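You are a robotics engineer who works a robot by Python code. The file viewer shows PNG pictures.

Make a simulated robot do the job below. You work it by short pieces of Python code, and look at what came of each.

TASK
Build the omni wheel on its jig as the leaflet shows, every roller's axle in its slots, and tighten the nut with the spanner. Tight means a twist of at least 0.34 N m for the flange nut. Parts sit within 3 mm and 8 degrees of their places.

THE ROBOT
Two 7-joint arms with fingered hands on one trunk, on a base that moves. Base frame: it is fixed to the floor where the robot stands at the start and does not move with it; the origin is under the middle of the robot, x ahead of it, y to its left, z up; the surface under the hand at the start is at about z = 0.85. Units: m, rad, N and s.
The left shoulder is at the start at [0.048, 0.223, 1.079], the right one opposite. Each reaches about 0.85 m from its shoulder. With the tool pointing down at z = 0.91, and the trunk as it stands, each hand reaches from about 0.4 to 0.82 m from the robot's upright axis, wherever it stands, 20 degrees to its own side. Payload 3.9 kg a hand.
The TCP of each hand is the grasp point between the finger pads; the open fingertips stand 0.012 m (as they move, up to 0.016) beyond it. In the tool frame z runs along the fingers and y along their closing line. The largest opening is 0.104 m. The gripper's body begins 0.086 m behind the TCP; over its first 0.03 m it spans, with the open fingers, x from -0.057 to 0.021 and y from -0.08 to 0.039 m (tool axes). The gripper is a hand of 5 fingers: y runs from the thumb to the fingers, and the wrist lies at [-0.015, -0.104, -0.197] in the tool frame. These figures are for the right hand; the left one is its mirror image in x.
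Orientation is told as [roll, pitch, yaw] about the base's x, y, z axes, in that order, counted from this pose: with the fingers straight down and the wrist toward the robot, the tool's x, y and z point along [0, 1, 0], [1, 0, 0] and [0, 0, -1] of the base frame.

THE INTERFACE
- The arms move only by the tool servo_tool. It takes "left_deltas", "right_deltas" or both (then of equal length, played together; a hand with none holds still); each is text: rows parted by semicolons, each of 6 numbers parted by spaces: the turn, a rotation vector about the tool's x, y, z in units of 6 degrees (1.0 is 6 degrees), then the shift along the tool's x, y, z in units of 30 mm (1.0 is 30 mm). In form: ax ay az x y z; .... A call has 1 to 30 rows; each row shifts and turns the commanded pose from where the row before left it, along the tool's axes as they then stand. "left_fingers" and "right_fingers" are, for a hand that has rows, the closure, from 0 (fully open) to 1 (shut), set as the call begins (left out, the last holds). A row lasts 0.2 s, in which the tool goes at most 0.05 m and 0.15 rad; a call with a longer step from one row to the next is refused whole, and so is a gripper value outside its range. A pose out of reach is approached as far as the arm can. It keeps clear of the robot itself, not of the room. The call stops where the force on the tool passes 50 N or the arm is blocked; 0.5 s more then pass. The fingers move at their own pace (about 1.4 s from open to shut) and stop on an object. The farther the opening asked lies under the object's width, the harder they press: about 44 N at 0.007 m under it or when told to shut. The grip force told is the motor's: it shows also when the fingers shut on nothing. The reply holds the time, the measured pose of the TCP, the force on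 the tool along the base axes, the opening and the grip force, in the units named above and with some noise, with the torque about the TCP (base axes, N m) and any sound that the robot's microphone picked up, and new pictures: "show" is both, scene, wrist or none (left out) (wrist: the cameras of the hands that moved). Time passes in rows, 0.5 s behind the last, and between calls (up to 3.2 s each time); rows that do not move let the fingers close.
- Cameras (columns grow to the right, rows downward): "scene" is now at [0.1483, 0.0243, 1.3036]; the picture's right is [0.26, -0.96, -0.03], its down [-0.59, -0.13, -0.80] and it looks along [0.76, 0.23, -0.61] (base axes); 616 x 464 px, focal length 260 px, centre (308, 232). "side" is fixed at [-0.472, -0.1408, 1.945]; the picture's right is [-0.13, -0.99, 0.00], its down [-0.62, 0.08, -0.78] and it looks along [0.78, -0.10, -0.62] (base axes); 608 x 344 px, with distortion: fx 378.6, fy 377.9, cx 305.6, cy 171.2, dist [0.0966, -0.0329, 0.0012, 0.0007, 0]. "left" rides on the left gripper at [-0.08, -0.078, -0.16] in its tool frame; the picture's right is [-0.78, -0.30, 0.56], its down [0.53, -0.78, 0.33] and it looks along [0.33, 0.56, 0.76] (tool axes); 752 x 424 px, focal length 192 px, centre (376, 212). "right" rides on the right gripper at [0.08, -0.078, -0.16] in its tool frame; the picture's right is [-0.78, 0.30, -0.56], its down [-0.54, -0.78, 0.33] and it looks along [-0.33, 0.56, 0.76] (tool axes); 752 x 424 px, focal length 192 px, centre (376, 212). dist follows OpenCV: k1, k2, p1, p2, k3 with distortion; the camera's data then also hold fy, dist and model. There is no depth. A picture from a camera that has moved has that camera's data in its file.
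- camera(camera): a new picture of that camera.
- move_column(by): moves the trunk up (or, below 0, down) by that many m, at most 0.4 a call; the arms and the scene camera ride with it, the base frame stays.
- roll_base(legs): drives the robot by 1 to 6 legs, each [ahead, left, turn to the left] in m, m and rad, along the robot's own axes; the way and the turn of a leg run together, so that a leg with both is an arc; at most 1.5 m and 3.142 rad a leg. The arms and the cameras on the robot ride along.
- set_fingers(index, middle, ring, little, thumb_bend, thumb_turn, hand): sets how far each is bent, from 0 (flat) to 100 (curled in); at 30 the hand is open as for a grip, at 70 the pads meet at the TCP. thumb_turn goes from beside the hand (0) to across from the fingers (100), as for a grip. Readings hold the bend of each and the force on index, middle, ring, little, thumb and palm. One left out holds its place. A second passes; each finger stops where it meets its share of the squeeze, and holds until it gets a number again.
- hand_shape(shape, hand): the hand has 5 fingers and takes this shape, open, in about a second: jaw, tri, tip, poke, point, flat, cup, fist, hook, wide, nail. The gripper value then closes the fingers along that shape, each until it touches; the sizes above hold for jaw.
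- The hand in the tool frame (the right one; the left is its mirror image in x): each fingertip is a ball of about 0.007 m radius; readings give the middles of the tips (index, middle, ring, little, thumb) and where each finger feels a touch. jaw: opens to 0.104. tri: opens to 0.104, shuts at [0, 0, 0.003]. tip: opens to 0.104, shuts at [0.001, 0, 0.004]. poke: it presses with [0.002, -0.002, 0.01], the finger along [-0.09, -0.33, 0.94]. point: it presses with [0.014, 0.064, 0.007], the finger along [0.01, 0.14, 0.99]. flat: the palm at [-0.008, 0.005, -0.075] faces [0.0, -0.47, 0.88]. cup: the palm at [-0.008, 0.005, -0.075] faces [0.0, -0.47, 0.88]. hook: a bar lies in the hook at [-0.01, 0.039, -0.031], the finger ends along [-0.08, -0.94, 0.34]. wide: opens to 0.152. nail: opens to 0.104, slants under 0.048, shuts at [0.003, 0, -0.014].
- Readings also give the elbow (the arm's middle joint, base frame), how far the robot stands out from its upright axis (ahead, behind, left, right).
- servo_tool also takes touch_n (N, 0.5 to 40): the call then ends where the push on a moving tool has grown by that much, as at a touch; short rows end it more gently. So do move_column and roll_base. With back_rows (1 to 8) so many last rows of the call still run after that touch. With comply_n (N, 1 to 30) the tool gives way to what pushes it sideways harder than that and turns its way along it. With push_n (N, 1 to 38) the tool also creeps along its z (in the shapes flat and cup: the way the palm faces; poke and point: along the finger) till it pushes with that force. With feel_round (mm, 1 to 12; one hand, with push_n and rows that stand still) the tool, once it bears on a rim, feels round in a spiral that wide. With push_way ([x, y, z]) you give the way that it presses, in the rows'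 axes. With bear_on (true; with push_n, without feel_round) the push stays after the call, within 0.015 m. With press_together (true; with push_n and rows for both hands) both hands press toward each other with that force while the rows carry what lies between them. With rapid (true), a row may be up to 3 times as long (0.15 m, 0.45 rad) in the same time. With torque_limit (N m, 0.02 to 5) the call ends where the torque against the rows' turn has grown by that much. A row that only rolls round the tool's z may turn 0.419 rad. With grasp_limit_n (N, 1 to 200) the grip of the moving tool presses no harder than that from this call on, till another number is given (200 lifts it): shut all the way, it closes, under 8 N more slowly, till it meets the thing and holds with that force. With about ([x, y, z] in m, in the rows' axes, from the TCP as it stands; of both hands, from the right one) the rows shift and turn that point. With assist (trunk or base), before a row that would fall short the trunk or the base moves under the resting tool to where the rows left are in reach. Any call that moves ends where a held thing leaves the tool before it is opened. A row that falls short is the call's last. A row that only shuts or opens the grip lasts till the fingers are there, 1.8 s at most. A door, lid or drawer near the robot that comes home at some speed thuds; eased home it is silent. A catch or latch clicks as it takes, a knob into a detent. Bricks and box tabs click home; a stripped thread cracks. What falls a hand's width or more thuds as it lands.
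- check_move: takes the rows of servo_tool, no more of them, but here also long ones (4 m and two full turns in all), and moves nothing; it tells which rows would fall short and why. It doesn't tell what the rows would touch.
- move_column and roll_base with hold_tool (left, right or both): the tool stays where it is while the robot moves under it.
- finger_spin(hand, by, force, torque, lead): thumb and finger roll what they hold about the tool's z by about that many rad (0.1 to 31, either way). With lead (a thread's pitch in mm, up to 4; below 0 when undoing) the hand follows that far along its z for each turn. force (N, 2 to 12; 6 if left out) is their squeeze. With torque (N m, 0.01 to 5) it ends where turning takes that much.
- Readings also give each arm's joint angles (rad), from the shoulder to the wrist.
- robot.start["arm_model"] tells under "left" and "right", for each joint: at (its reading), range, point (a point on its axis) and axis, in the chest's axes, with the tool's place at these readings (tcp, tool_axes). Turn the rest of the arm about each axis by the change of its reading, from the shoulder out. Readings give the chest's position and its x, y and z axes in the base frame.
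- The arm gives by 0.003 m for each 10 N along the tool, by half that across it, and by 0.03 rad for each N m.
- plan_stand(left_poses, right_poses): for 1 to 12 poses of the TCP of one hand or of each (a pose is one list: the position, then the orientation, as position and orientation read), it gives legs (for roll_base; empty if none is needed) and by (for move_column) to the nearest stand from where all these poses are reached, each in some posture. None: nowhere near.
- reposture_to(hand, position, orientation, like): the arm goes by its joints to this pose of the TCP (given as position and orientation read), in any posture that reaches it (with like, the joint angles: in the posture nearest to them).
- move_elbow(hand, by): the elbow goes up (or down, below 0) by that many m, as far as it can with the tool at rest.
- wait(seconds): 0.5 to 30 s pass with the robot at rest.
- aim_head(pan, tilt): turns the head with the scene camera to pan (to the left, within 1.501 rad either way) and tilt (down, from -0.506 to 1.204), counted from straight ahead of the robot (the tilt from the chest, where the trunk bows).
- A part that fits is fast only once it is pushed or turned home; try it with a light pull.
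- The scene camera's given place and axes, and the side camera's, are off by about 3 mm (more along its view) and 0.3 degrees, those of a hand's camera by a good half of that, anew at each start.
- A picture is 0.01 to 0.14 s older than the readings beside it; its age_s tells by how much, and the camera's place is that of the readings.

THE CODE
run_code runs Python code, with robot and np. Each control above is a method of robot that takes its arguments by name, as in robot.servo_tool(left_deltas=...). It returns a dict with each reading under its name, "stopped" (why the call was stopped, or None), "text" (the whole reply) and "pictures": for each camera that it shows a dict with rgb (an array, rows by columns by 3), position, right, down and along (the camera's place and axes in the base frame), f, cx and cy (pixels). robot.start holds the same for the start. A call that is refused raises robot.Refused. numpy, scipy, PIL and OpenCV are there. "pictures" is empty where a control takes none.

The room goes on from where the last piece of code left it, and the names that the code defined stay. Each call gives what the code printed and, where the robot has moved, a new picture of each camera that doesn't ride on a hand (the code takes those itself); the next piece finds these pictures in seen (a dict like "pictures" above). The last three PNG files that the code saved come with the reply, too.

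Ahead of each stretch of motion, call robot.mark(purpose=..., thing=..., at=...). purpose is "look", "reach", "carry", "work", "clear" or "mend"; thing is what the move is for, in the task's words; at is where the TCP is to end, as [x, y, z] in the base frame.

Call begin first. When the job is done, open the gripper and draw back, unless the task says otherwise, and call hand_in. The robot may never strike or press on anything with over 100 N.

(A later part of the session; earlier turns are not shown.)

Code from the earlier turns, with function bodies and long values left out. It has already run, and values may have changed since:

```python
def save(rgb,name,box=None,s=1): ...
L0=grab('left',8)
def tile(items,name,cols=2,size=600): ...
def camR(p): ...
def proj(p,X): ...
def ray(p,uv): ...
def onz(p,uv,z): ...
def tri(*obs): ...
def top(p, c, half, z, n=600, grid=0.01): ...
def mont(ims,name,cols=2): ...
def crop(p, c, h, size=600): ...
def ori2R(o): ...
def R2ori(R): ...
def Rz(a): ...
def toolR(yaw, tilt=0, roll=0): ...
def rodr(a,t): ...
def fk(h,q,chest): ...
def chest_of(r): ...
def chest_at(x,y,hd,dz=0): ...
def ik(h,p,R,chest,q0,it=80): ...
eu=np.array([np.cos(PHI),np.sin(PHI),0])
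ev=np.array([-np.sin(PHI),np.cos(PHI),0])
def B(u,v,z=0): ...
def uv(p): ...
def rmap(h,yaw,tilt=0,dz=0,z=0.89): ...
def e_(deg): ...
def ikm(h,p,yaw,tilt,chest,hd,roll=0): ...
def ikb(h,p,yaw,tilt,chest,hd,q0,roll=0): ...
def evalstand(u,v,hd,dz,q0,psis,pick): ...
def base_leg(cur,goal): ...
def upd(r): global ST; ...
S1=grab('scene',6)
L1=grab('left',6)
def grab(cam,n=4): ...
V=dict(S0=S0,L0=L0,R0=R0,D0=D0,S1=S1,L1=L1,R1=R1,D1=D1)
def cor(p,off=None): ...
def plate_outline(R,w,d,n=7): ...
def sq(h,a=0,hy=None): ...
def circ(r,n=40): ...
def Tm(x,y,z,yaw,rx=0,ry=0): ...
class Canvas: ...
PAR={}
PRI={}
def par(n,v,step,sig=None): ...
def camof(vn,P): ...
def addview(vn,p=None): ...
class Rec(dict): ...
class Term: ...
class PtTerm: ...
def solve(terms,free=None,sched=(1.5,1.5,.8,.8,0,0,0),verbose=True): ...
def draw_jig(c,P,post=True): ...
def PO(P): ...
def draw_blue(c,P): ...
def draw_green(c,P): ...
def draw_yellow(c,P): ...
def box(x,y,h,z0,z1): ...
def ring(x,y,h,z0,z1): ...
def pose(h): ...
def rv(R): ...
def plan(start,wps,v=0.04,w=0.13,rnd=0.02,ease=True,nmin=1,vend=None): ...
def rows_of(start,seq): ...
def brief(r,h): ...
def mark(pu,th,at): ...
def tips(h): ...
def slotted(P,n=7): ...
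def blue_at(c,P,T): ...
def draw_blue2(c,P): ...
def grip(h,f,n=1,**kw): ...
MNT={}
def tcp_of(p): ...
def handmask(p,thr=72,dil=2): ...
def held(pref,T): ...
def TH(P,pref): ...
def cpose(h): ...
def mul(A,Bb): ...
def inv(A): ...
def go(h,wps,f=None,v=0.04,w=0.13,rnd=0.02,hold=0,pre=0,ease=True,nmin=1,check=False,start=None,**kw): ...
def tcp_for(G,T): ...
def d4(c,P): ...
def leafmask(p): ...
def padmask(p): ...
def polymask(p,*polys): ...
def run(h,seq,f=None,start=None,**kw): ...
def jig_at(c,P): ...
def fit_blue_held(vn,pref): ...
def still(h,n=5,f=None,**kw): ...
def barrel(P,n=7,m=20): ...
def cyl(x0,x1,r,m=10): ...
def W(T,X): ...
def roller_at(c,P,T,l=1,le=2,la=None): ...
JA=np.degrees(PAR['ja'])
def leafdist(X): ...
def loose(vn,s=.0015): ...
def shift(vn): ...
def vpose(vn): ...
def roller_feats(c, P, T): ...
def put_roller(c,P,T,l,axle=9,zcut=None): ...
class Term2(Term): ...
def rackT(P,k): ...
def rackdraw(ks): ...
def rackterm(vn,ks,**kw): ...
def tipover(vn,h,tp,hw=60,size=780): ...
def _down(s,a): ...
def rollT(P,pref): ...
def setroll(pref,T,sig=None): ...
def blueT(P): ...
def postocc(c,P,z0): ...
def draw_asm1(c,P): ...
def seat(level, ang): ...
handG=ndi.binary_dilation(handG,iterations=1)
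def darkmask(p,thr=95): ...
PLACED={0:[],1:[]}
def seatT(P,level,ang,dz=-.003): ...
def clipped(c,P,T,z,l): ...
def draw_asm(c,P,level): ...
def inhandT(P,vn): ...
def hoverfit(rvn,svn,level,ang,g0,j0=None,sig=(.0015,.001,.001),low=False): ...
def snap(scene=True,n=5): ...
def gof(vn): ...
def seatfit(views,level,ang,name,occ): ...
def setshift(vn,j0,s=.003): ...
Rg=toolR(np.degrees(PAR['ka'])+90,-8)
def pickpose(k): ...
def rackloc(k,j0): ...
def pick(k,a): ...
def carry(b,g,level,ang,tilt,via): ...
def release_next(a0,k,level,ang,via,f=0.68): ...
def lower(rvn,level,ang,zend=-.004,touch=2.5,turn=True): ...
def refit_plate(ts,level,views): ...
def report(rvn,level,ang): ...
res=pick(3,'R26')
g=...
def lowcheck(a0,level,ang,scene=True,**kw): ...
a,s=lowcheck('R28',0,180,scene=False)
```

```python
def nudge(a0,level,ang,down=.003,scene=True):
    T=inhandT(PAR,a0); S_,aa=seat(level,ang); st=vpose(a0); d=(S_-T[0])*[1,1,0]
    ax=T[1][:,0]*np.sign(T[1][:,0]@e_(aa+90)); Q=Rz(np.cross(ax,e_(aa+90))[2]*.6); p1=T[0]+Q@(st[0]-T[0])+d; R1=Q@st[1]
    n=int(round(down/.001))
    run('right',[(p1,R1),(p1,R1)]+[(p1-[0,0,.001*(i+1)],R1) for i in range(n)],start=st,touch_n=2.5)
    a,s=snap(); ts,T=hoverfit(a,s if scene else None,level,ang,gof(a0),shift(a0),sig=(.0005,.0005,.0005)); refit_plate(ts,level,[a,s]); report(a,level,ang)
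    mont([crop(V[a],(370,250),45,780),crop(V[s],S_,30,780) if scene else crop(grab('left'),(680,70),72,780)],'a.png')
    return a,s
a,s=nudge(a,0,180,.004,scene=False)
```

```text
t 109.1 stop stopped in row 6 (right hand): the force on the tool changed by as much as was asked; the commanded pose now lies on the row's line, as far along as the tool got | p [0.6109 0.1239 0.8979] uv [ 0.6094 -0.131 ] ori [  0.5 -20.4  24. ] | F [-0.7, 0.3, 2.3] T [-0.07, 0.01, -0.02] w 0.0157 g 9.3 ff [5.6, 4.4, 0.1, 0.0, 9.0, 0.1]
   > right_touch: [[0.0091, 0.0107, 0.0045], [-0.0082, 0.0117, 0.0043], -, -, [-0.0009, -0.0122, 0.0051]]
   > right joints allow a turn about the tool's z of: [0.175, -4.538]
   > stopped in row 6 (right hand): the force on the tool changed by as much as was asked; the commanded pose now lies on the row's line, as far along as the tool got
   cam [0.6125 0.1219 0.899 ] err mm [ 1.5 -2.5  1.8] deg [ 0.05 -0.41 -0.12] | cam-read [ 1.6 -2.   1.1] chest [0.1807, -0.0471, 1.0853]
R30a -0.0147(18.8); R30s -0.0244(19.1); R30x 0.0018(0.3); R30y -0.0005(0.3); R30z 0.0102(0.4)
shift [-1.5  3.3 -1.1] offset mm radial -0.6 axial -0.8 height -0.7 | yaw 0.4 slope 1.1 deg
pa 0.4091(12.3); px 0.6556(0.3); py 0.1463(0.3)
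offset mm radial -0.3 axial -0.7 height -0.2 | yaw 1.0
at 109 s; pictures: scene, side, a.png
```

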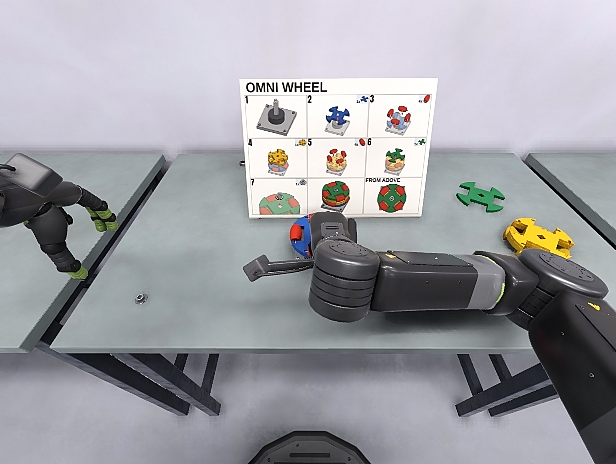

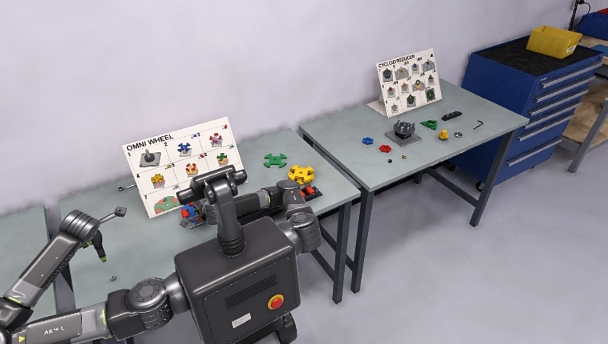

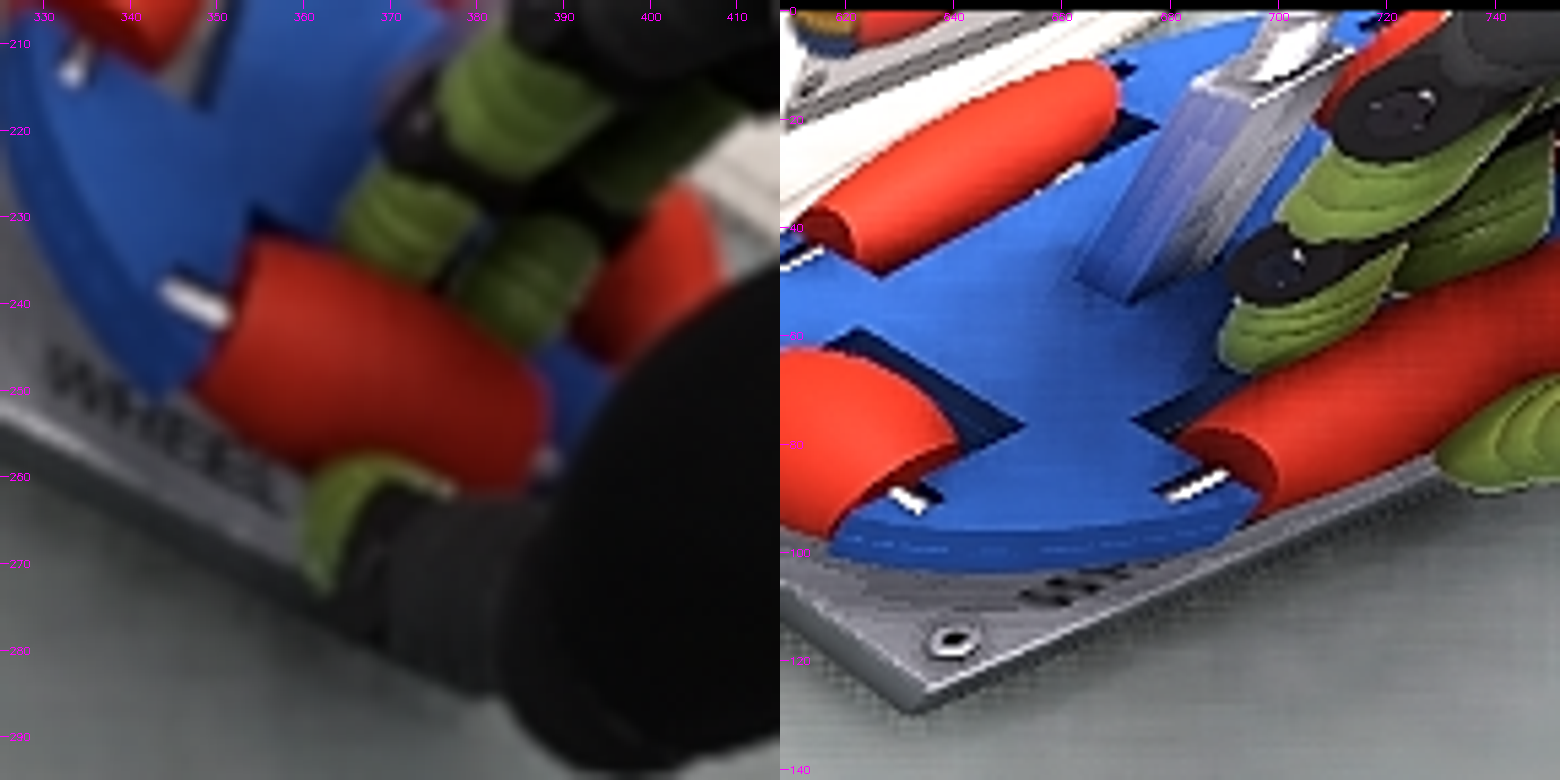

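```python
st=vpose(a); mark('clear','roller',st[0]-st[1][:,2]*.05)
grip('right',0.755,n=1)
b,s=snap(); setshift(b,shift(a))
ts=seatfit([b],0,180,'s0_180_',[handG|padmask(V[b])])
im0=crop(V[b],(370,250),45,520)
if PAR['s0_180_z']-seat(0,180)[0][2]<-.001:
    PLACED[0].append(180); st=vpose(b)
    py=np.array([PAR['yx'],PAR['yy'],PAR['zt']+PAR['yt']]); Ry=toolR(np.degrees(PAR['ya'])+90)
    p_mid=st[0]-st[1][:,2]*.05
    go('right',[(p_mid,st[1]),(p_mid-.05*ev+[0,0,.01],toolR(JA+8,14))],start=st,v=.03,w=.12)
    mark('reach','yellow plate',py)
    st=(cpose('right')[0]+shift(b),cpose('right')[1])
    go('right',[(py+[0,0,.075]+.08*ev-.02*eu,toolR(np.degrees(PAR['ya'])+82)),(py+[0,0,.032],Ry)],f=.29,start=st,v=.04,w=.12,rnd=.04,hold=1)
    a,s=snap(n=6); addview('L31',grab('left',4))
    mont([im0,crop(V[s],(318,232),36,520),crop(V['L31'],(666,70),86,520),crop(V[a],(360,255),80,520)],'a.png',2)
    print(a,s)
```

```text
t 110.7 stop None | p [0.6111 0.1239 0.8974] uv [ 0.6096 -0.1311] ori [  0.5 -20.4  24. ] | F [0.2, 0.1, 0.1] T [-0.03, -0.01, -0.01] w 0.0247 g 0.0 ff [0.0, 0.0, 0.0, 0.0, 0.0, 0.1]
   > left_mean force: [0.01, 0.22, 0.02]
   > right_mean force: [0.08, 0.08, 0.54]
   > right joints allow a turn about the tool's z of: [0.175, -4.538]
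   tips [[0.0079, 0.0201, 0.0037], [-0.0089, 0.0192, 0.0046], [0.0, -0.0204, 0.0027]]
seated: radial 0.7 axial -0.6 height -1.1 | yaw 1.3 slope 1.2
t 112.4 stop None | p [0.6187 0.071  0.9571] uv [ 0.5954 -0.1826] ori [ -0.1 -14.1  32.5] | F [-0.1, -0.4, 1.2] T [-0.01, 0.01, -0.02] w 0.0247 g 0.1 ff [0.0, 0.0, 0.0, 0.1, 0.0, 0.1]
   > right joints allow a turn about the tool's z of: [1.571, -4.189]
   cam [0.6196 0.0697 0.9583] err mm [ 4.9 -1.9  3.3] deg [ 0.03 -0.01 -0.13] | read err [3.3 0.4 2.8] cam-read [ 0.9 -1.3  1.2] q [1.417, 0.586, -1.107, 2.321, 0.681, -1.785, 1.251]
t 115.9 stop None | p [ 0.8526 -0.2943  0.9037] uv [ 0.6635 -0.611 ] ori [ 0.1  0.2 72.8] | F [-0.3, -0.2, -0.6] T [0.0, 0.02, 0.01] w 0.0731 g 0.1 ff [0.1, 0.0, 0.0, 0.1, 0.0, 0.1]
   > right joints allow a turn about the tool's z of: [3.665, -0.873]
   cam [ 0.8551 -0.2928  0.9051] err mm [ 3.2 -3.4 -3.7] deg [-0.27  0.31 -0.01] | read err [-0.8 -3.2 -4.2] cam-read [2.5 1.5 1.4] q [1.253, 1.19, -0.803, 1.133, 1.801, -1.454, -0.97]
R32 S32
at 116 s; pictures: scene, side, a.png
```

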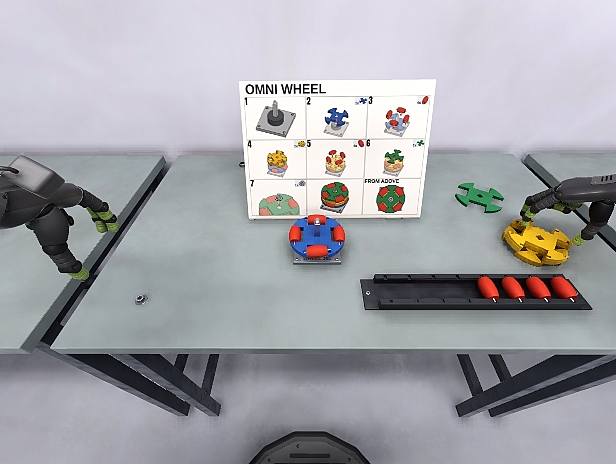

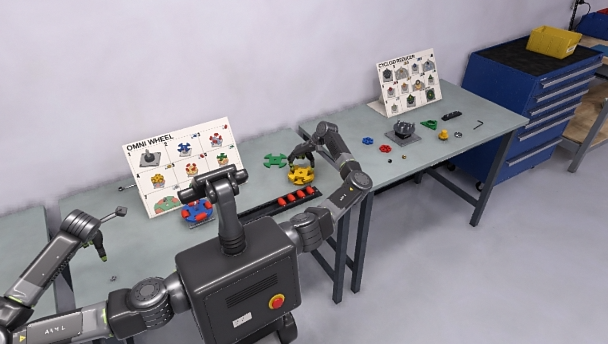

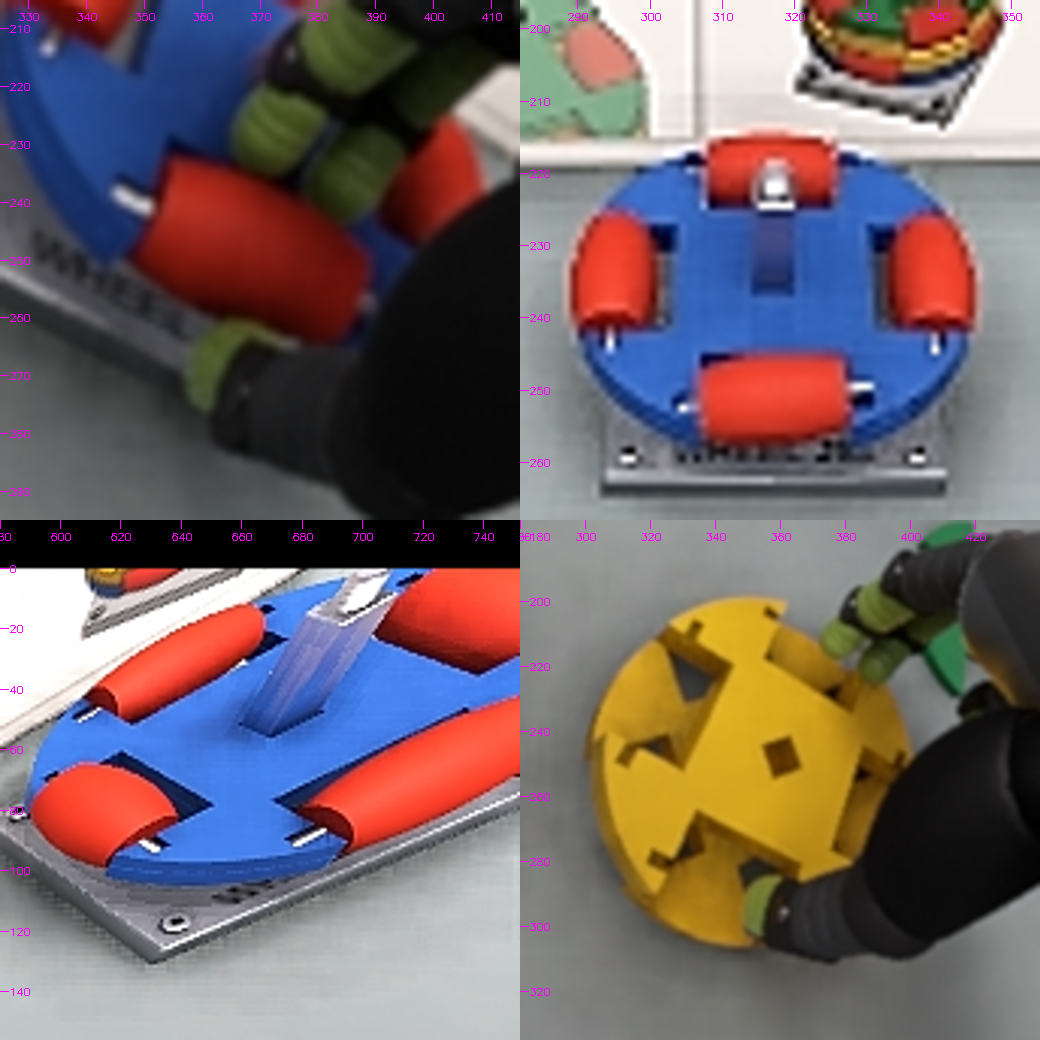

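```python
PLACED[0]=[-90,90,0]
addview('S32',grab('scene',12)); loose('S32',.001); setshift('L31',shift('L7'),.002)
def draw_only(c,P): draw_asm(c,P,0)
ts=seatfit(['S32','L31'],0,180,'s0_180_',[np.zeros((464,616),bool),np.zeros((424,752),bool)])
PRI['s0_180_a']=(PRI['s0_180_a'][0],.15); PRI['s0_180_s']=(0,.15)
solve(ts,free=lambda n:n[:-1]=='s0_180_' or n in('pa','px','py') or n[:5] in('S32_j','L31_j'),sched=(.5,0,0,0))
T=rollT(PAR,'s0_180_'); S_,aa=seat(0,180)
for sg in(-1,1):
    X=W(T,np.array([sg*.024,0,0]))-S_; print('end v',(X@ev*1e3).round(1),'radial',(X@e_(aa)*1e3).round(1),'h',(X[2]*1e3).round(1))
mont([crop(V['S32'],(318,245),20,780),ts[0].show(780),crop(V['R31'],(370,250),35,780),crop(V['R30'],(370,250),35,780)],'a.png')
```

```text
seated: radial 0.1 axial -0.1 height -1.4 | yaw 1.1 slope 2.7
pa 0.4178(3.9); px 0.6554(0.2); py 0.1463(0.2); s0_180_a -1.1131(6.8); s0_180_s -0.0785(7.0); s0_180_x 0.6124(0.3); s0_180_y 0.1279(0.2); s0_180_z 0.8883(0.4)
end v 24.5 radial 0.7 h -2.3
end v -23.3 radial -1.2 h 1.5
at 116 s; pictures: a.png
```

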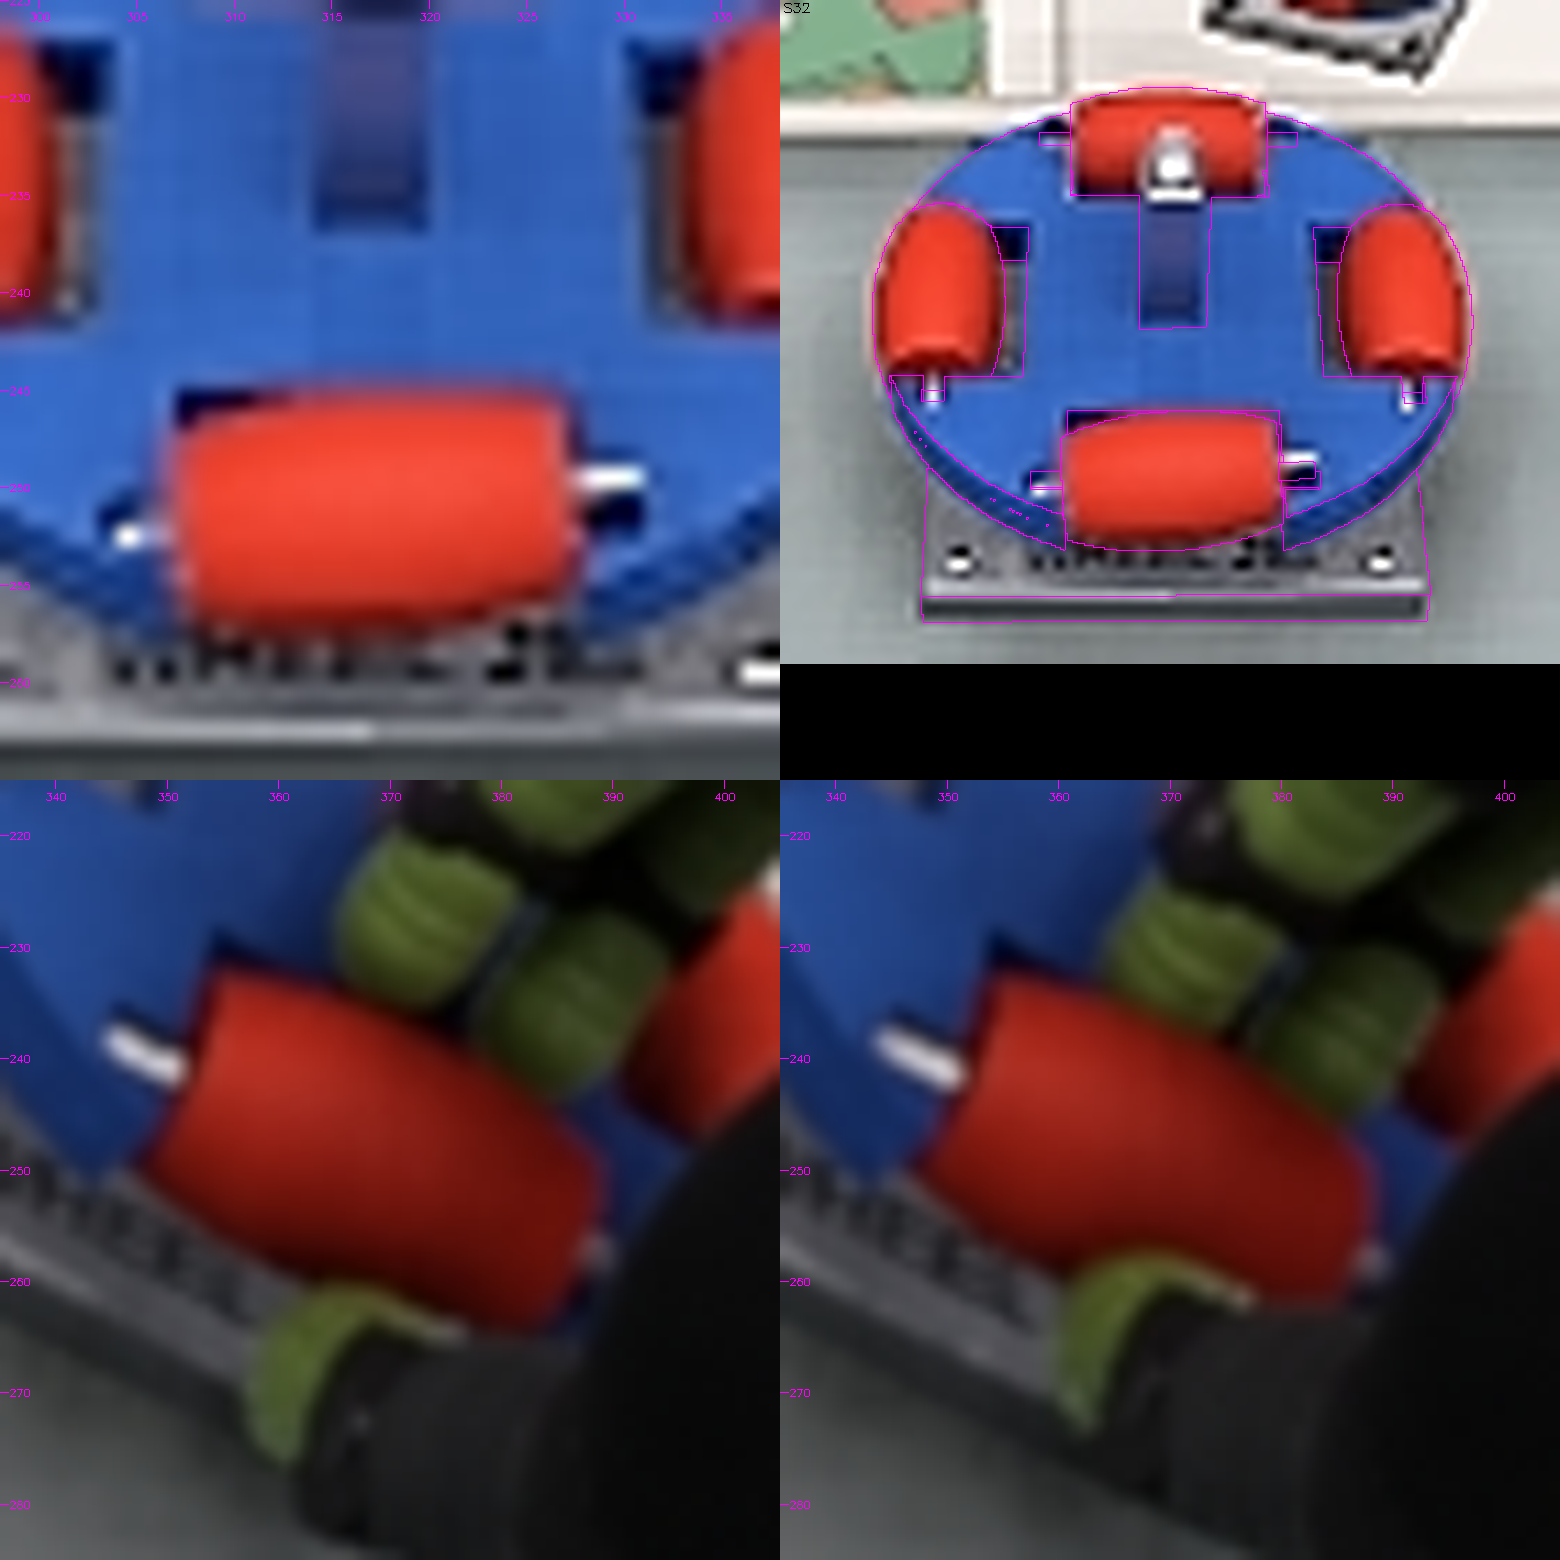

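```python
S_,aa=seat(0,180); eo=e_(aa); Rm=toolR(aa-180,20); tipL=np.array([-.009,.027,.004])
pm=S_-.019*eo-.014*ev+[0,0,.011]-Rm@tipL
mark('mend','roller',pm+.005*eo)
hv=pm+[0,0,.02]+.006*eo
st=cpose('left'); st=(st[0]+shift('L31'),st[1])
wp=[(hv+[0,0,.04]+.04*eo+.04*ev,Rm),(hv,Rm)]
go('left',wp,start=st,check=True)
r=go('left',wp,f=.6,start=st,v=.04,rnd=.03,hold=1); print(tips('left')[[0,1,4]])
addview('L33',grab('left',4)); addview('S33',grab('scene',4))
mont([crop(V['L33'],(385,235),70,780),crop(V['S33'],(318,240),36,780)],'a.png')
```

```text
11 rows: every row is in reach
left fingertips at the last pose, as now bent (base frame): [[0.646, 0.129, 0.925], [0.639, 0.145, 0.925], [0.569, 0.132, 0.963], [0.561, 0.142, 0.969], [0.563, 0.103, 0.895]]
t 119.5 stop None | p [0.602  0.1185 0.9161] uv [ 0.5991 -0.1324] ori [  0.2 -20.2  23.6] | F [0.8, -0.2, 0.5] T [0.01, 0.01, 0.01] w 0.0416 g 0.1 ff [0.0, 0.1, 0.0, 0.0, 0.0, 0.1]
   > left joints allow a turn about the tool's z of: [1.396, -1.222]
   cam [0.6003 0.1167 0.917 ] err mm [-1.6 -0.3  2.8] deg [ 0.11  0.11 -0.34] | read err [-0.5 -0.7  1.2] cam-read [-1.7 -1.8  0.9] q [1.852, 0.255, -1.752, 2.157, 0.672, -1.71, 1.904]
[[-0.0096  0.028   0.0042]
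 [ 0.0082  0.0278  0.0039]
 [ 0.0004 -0.029   0.0025]]
at 120 s; pictures: scene, side, a.png
```

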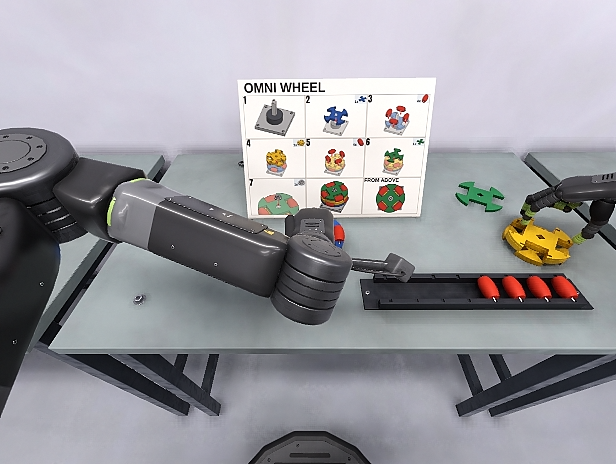

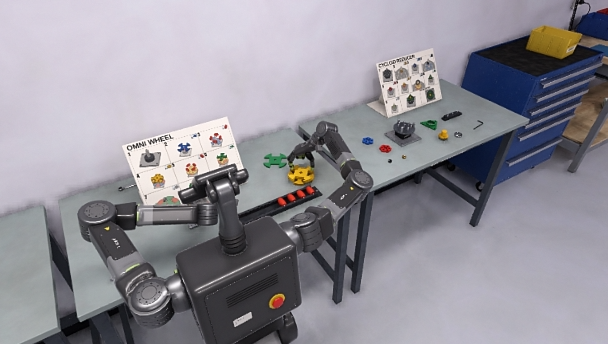

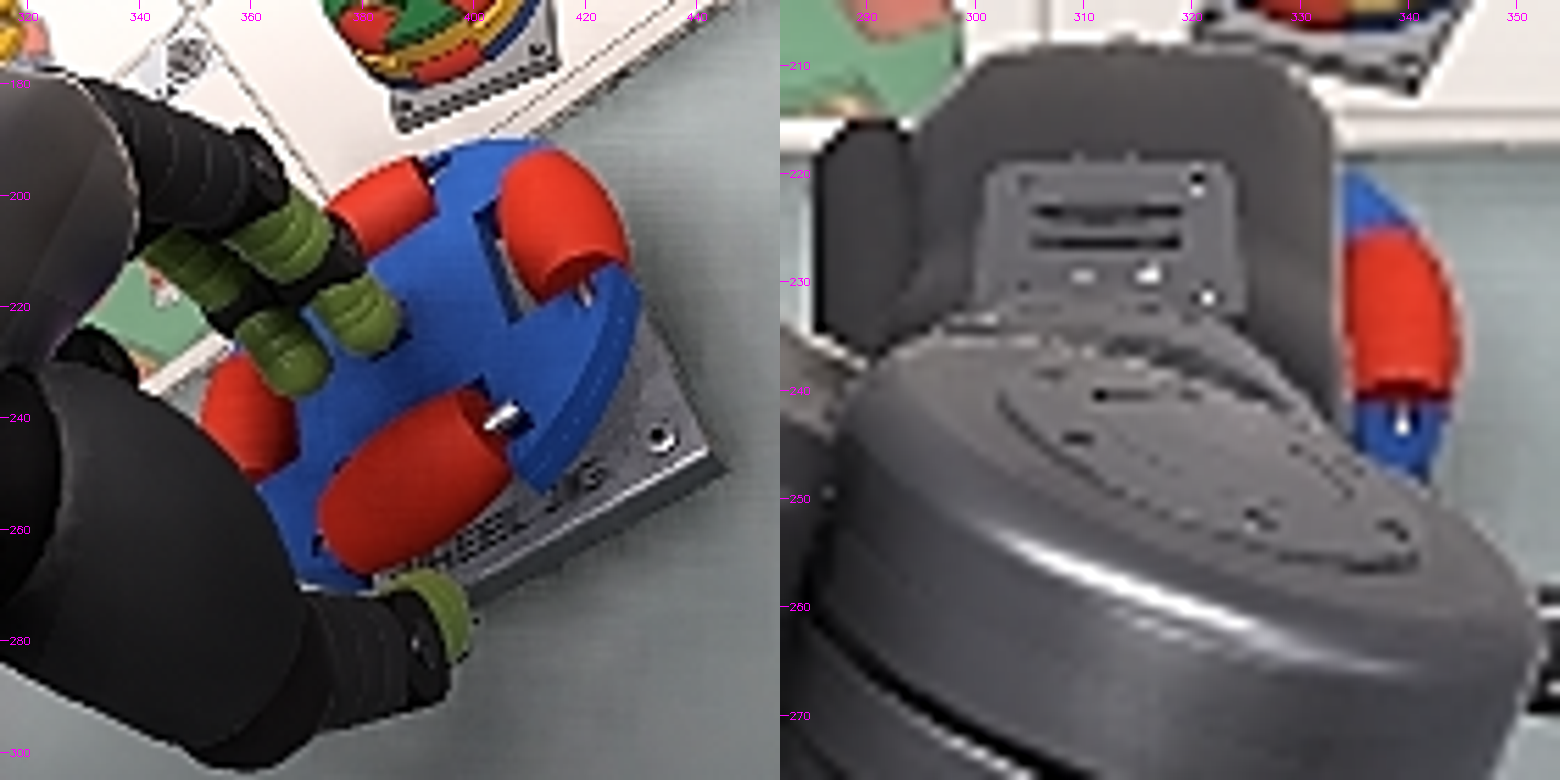

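```python
mL33=polymask(V['L33'],[(300,170),(330,175),(362,186),(376,201),(389,220),(386,230),(377,231),(375,237),(362,238),(355,228),(340,232),(358,246),(366,262),(372,269),(396,265),(402,278),(397,293),(370,306),(300,306)])
setshift('L33',np.zeros(3),.002)
PRI['s0_180_a']=(PAR['s0_180_a'],.15)
def seatfit2(views,level,ang,name,occ):
    old=globals()['setroll']
    def sr(pref,T,sig=None): old(pref,T,sig); PRI[pref+'a']=(PAR[pref+'a'],.12); PRI[pref+'s']=(0,.12)
    globals()['setroll']=sr
    try: ts=seatfit(views,level,ang,name,occ)
    finally: globals()['setroll']=old
    T=rollT(PAR,name); S_,aa=seat(level,ang); out=[]
    for sg in(-1,1):
        X=W(T,np.array([sg*.024,0,0]))-S_; out.append(X[2]); print('  end',(X@e_(aa+90)*1e3).round(1),'radial',(X@e_(aa)*1e3).round(1),'h',(X[2]*1e3).round(1))
    return ts,max(out)
ts,_=seatfit2(['L33'],0,180,'s0_180_',[mL33]); print(shift('L33')*1e3)
st=vpose('L33')
pm=S_-.0195*eo-.014*ev+[0,0,.0115]-Rm@np.array([-.0096,.028,.0042])
seq=plan(st,[(pm+[0,0,.009],Rm),(pm,Rm)],v=.005,rnd=0)+[(pm+.001*i*eo,Rm) for i in range(1,8)]
r=run('left',seq,start=st,touch_n=2)
addview('L34',grab('left',4)); setshift('L34',shift('L33'),.002)
mont([ts[0].show(780),crop(V['L34'],(385,240),45,780)],'a.png')
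```

```text
seated: radial -0.3 axial 0.5 height -1.5 | yaw 0.2 slope 0.7
  end -23.5 radial -0.2 h -1.8
  end 24.5 radial -0.4 h -1.2
[-0.14381039 -0.31443892 -0.2151932 ]
t 122.8 stop stopped in row 14 (left hand): the force on the tool changed by as much as was asked; the commanded pose now lies on the row's line, as far along as the tool got | p [0.6049 0.1212 0.8933] uv [ 0.6028 -0.1311] ori [ -0.3 -20.2  24.4] | F [0.2, 0.1, 2.0] T [0.1, -0.07, -0.03] w 0.0419 g 0.0 ff [0.0, 2.2, 0.0, 0.0, 0.0, 0.0]
   > left_touch: [-, [0.0108, 0.0274, 0.0117], -, -, -]
   > left joints allow a turn about the tool's z of: [1.396, -1.222]
   > stopped in row 14 (left hand): the force on the tool changed by as much as was asked; the commanded pose now lies on the row's line, as far along as the tool got
   cam [0.6033 0.1185 0.8932] err mm [ 3.1  1.6 -1.4] deg [-0.28 -0.11  0.25] | cam-read [-1.6 -2.7 -0.1] chest [0.1829, -0.0505, 1.0854]
at 123 s; pictures: scene, side, a.png
```

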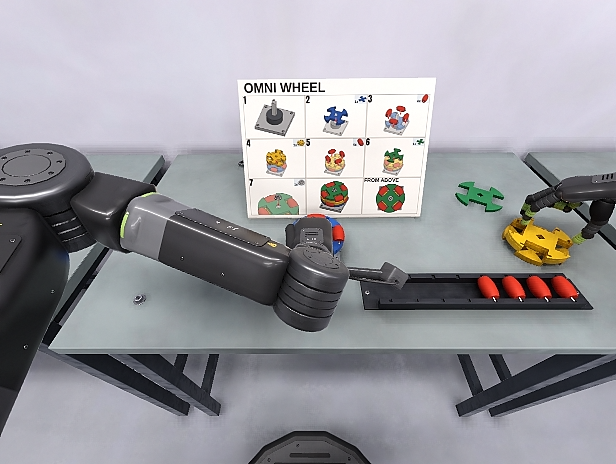

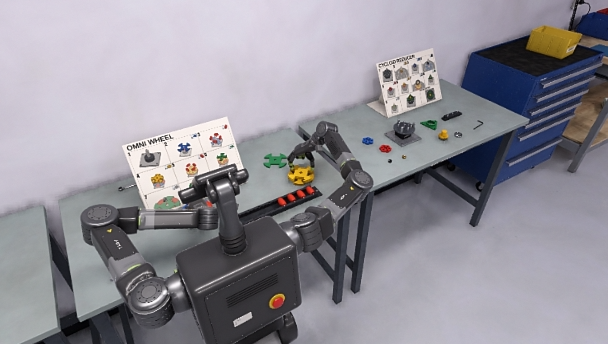

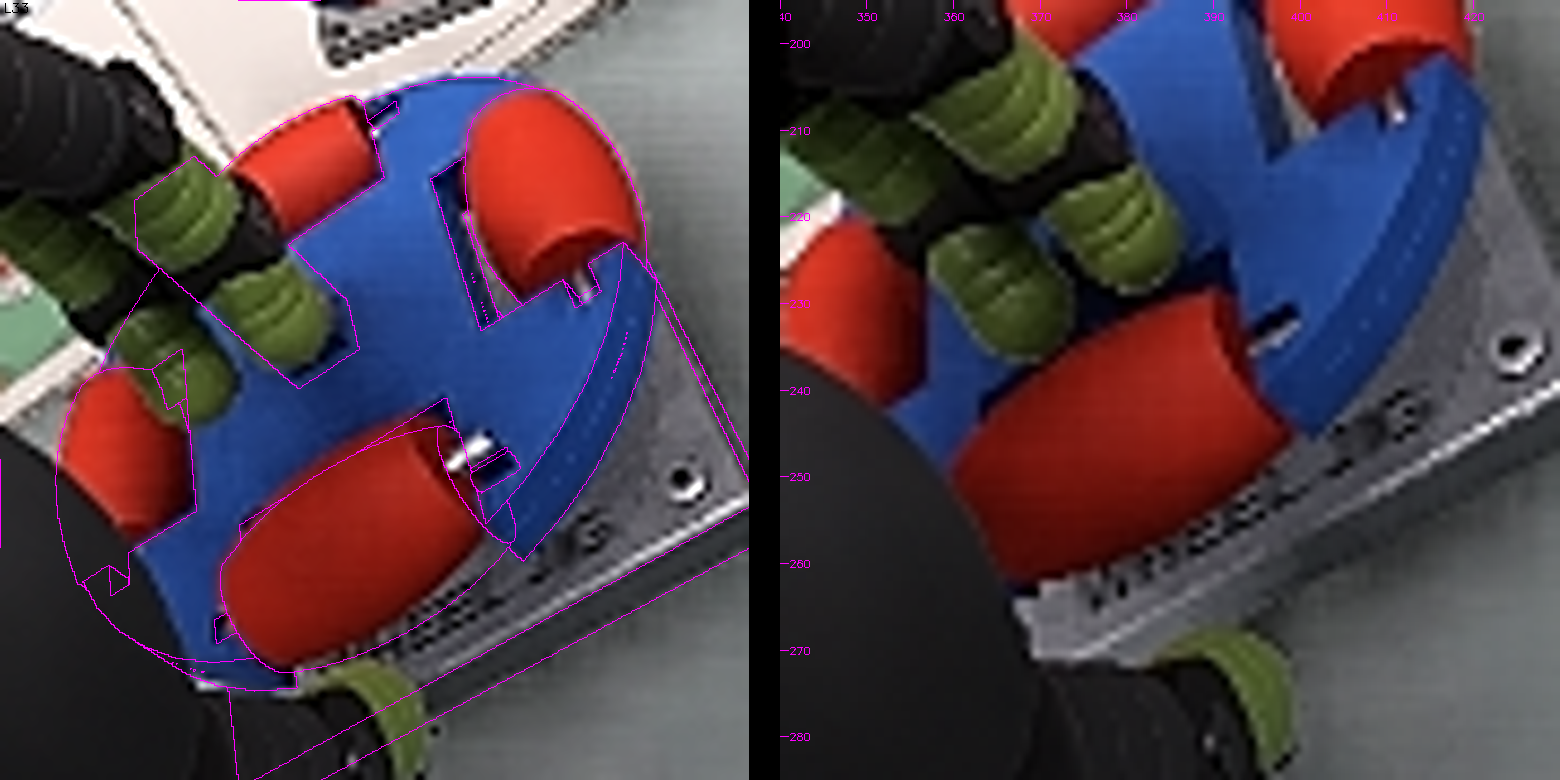

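```python
Xn,e=tri((cor(V['L7']),(430.3,267.3)),(cor(L1),(483,344.3)),(cor(S1),(139.3,296.5)),(cor(L0),(442.9,350.3))); print(Xn,e)
mont([crop(V['L31'],Xn,12,520),top(camof('L31',PAR),Xn,.016,.857,520,.005),top(camof('L1',PAR),Xn,.016,.857,520,.005)],'a.png',3)
def camfor(h,T):
    t,M=MNT[h]; R=M@T[1].T; return dict(position=T[0]+T[1]@t,right=R[0],down=R[1],along=R[2],f=192.3,cx=376.,cy=212.)
for yaw in(0,-15,-30):
  for z in(.95,1.0):
    c=camfor('left',(np.r_[Xn[:2],z],toolR(JA+yaw))); u=proj(c,np.array(ring(.656,.146,.065,.88,.95))); print(yaw,z,u.min(0).round(),u.max(0).round())
```

```text
[0.3985 0.3966 0.8555] [[-0.6, -0.6], [0.4, -0.8], [-0.4, 0.3], [0.5, 0.8]]
0 0.95 [ 546. -215.] [857.  54.]
0 1.0 [542. -91.] [769.  93.]
-15 0.95 [ 464. -113.] [620.  63.]
-15 1.0 [471. -43.] [601.  91.]
-30 0.95 [403. -49.] [502.  79.]
-30 1.0 [415.  -3.] [504. 102.]
at 123 s; pictures: a.png
```

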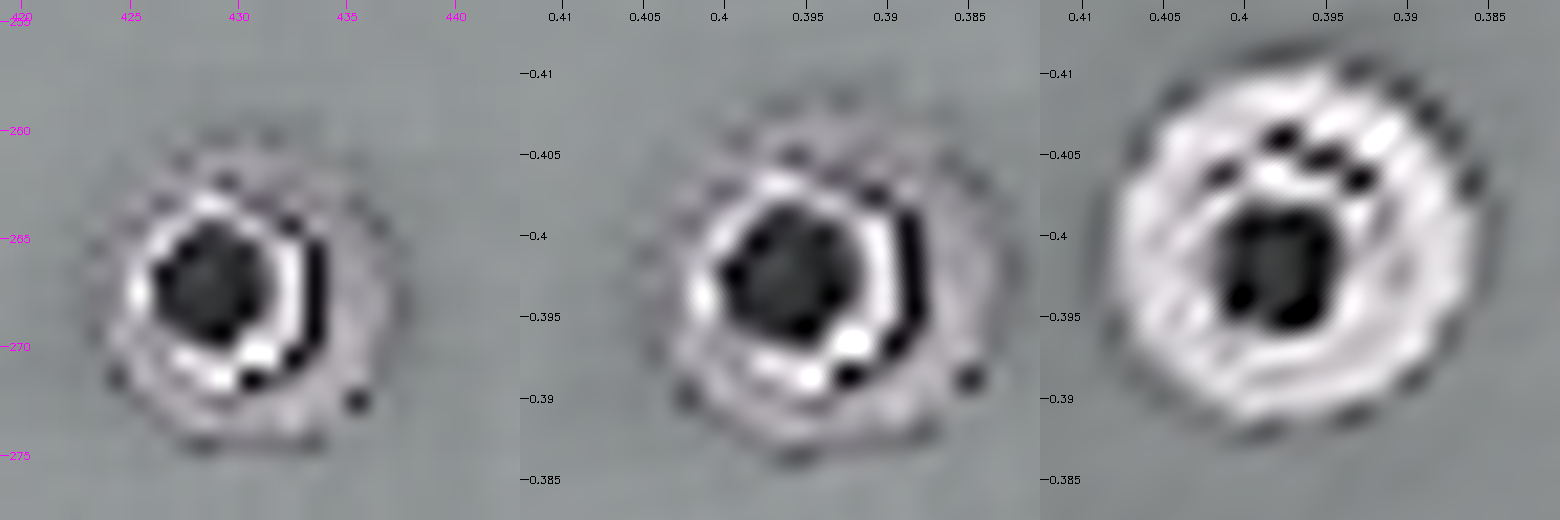

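```python
st=vpose('L34'); pn=np.r_[Xn[:2],1.02]
mark('clear','roller',pn)
r=go('left',[(st[0]-st[1][:,2]*.05,st[1]),(st[0]+[0,0,.075]-.03*eu+.08*ev,toolR(JA-8,12)),(pn,toolR(-20))],start=st,v=.04,rnd=.025)
addview('L35',grab('left',4)); addview('S35',grab('scene',10)); loose('S35',.001); setshift('L35',np.zeros(3),.003)
PLACED[0]=[-90,90,0]
ts,hmax=seatfit2(['S35','L35'],0,180,'s0_180_',[np.zeros((464,616),bool),np.zeros((424,752),bool)])
PLACED[0].append(180)
mont([crop(V['S35'],(318,236),32,780),crop(V['L35'],(.656,.146,.89),45,780)]+[t.show(780) for t in ts],'a.png')
```

```text
t 126.5 stop None | p [0.3987 0.3987 1.0192] uv [0.525  0.2057] ori [  0.5   0.1 -20.1] | F [0.3, 0.0, 0.5] T [-0.03, -0.02, -0.02] w 0.0417 g 0.1 ff [0.1, 0.0, 0.0, 0.1, 0.0, 0.0]
   > left joints allow a turn about the tool's z of: [2.793, -3.142]
   cam [0.3979 0.3985 1.0196] err mm [-0.6  1.9 -0.4] deg [ 0.4   0.09 -0.07] | read err [-1.5 -0.9 -1.1] cam-read [-0.8 -0.2  0.4] q [1.941, 1.496, -1.36, 2.068, 1.906, -1.318, -0.15]
seated: radial 0.4 axial -0.2 height -3.1 | yaw 0.2 slope -0.3
  end -24.2 radial 0.5 h -2.9
  end 23.8 radial 0.3 h -3.2
at 126 s; pictures: scene, side, a.png
```

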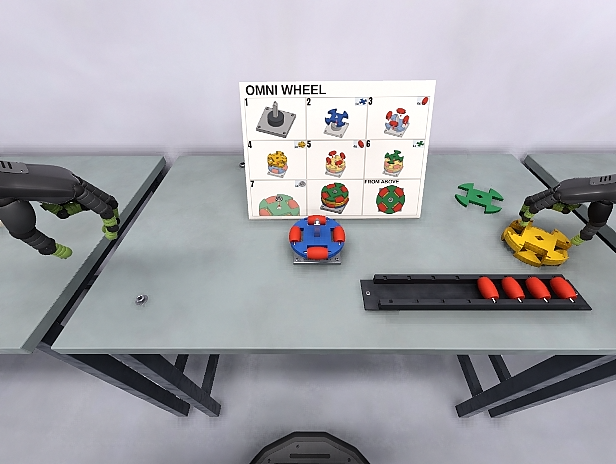

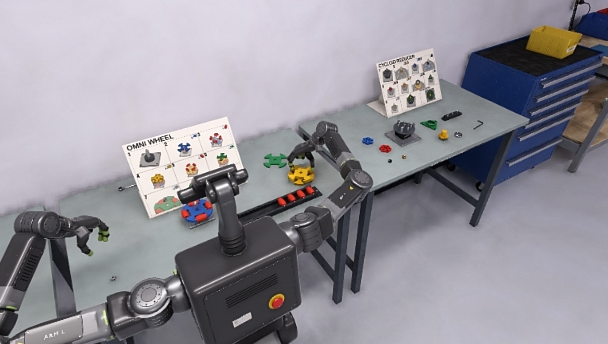

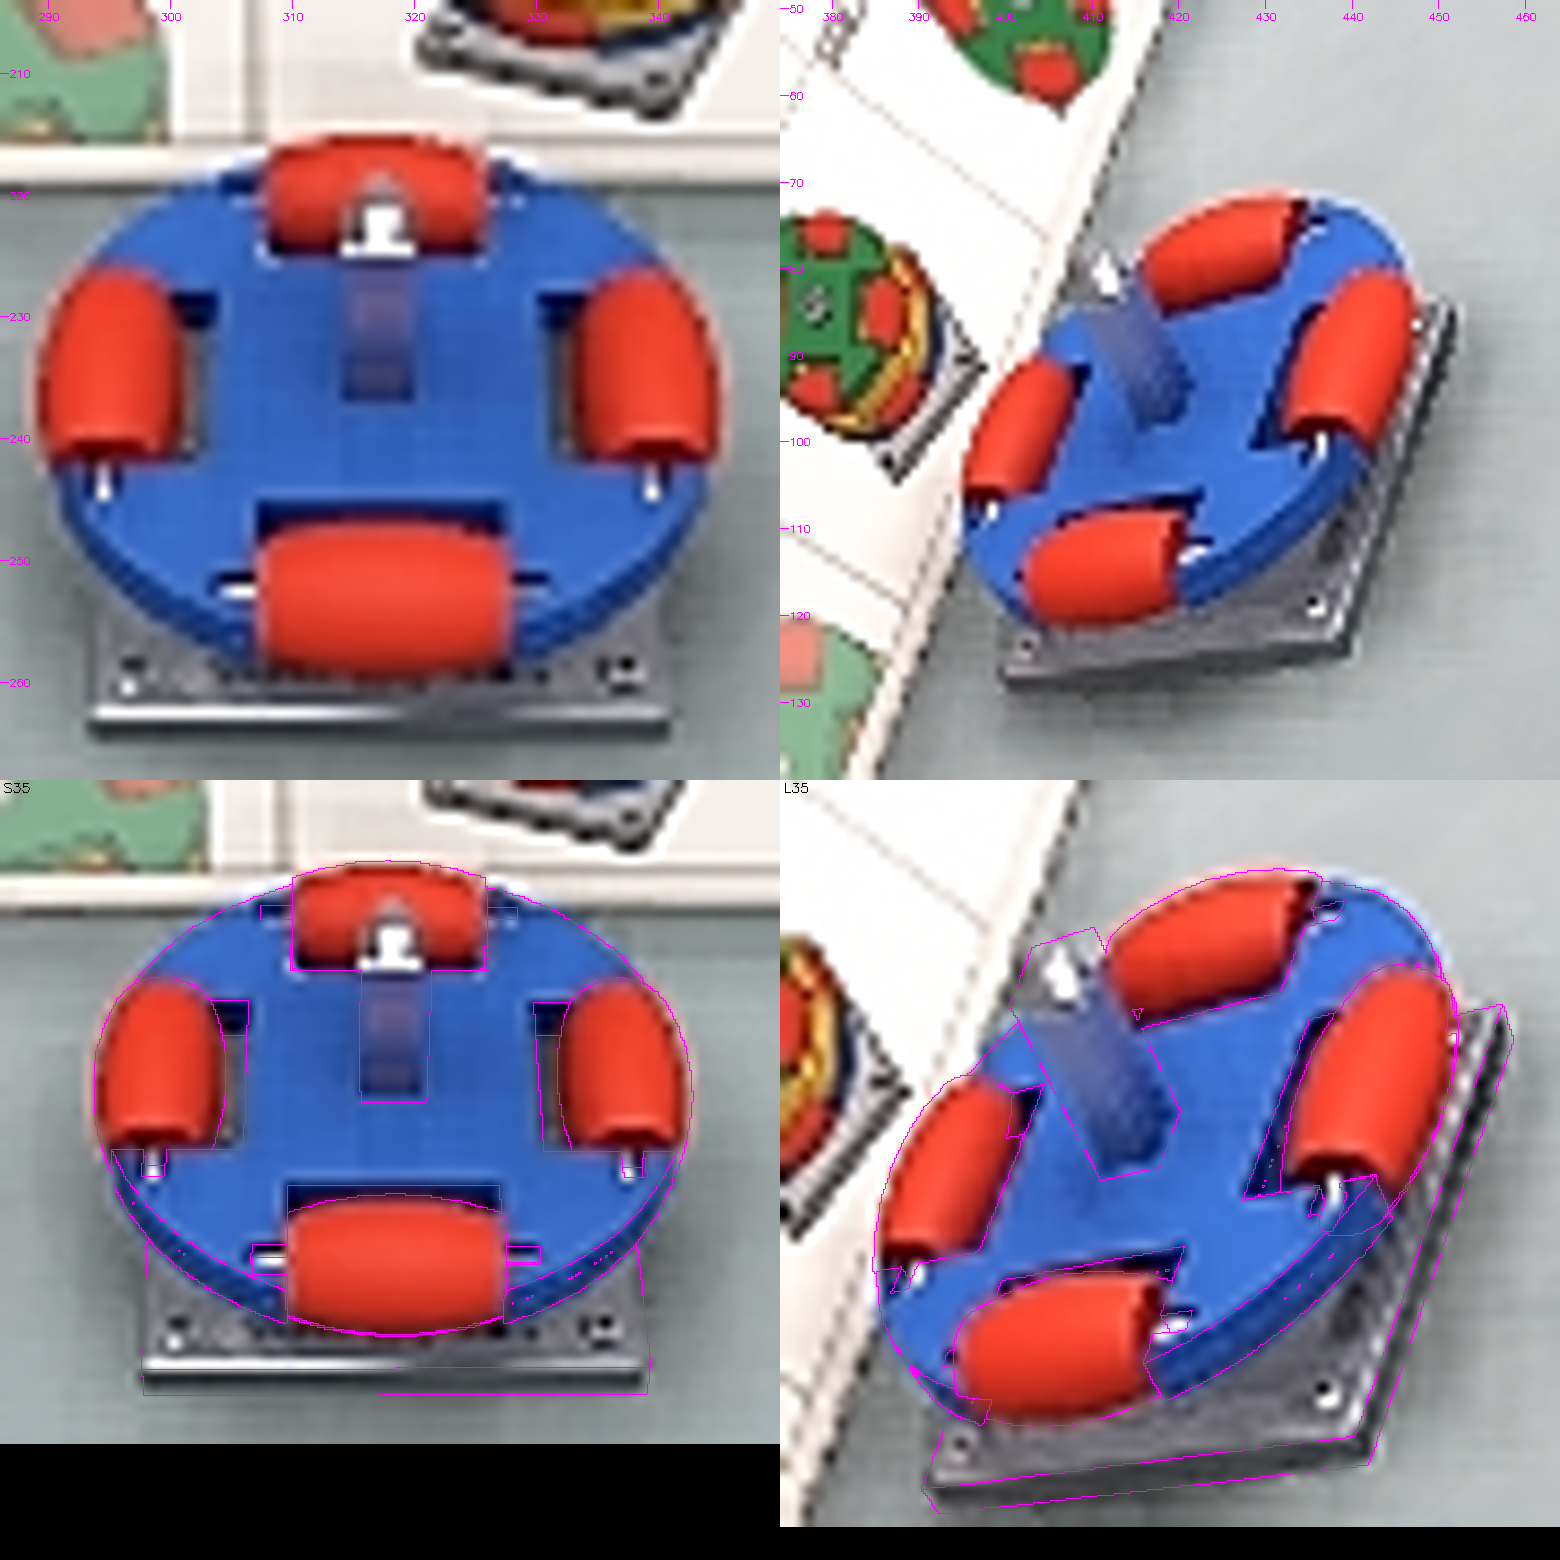

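```python
def yellow_at(c,P,T,base=0):
    R45=(T[0],T[1]@Rz(np.pi/4)); hole=[sq(P['hh'],np.pi/4)]
    c.prism(R45,PO(P),0,P['ym'],13,12)
    c.prism(T,PO(P),P['ym'],P['yt']-P['sd'],13,12,hole); c.prism(T,slotted(P),P['yt']-P['sd'],P['yt'],11,12,hole)
Term2.spatial=(0,1,4,5,11,12,13)
def openmask(p):
    return polymask(p,[(372,200),(385,188),(398,176),(440,170),(460,320),(380,320),(350,305),(346,292),(354,281),(378,284),(388,262),(398,240),(412,228),(400,215),(390,228),(380,226),(370,216)])
a,_=snap(False,6); setshift(a,shift('R26'),.004)
tY=Term2(a,lambda c,P:yellow_at(c,P,Tm(P['yx'],P['yy'],P['zt'],P['ya'])),ring(PAR['yx'],PAR['yy'],.063,.85,.878),occl=openmask(V[a]))
solve([tY],free=lambda n:n.startswith(a+'_j'),sched=(2.5,1.5,.8),verbose=False)
solve([tY],free=lambda n:n.startswith(a+'_j') or n in('ya','ym'),sched=(0,0,0))
print(shift(a)*1e3,vpose(a)[0],PAR['yx'],PAR['yy'])
mont([tY.show(780)],'a.png',1)
```

```text
ya -0.2971(3.0); ym 0.0124(0.5)
[-3.67462877 -1.21081135 -1.03972902] [ 0.85198764 -0.29396938  0.90504068] 0.8519880567327978 -0.2893270505286074
at 126 s; pictures: a.png
```

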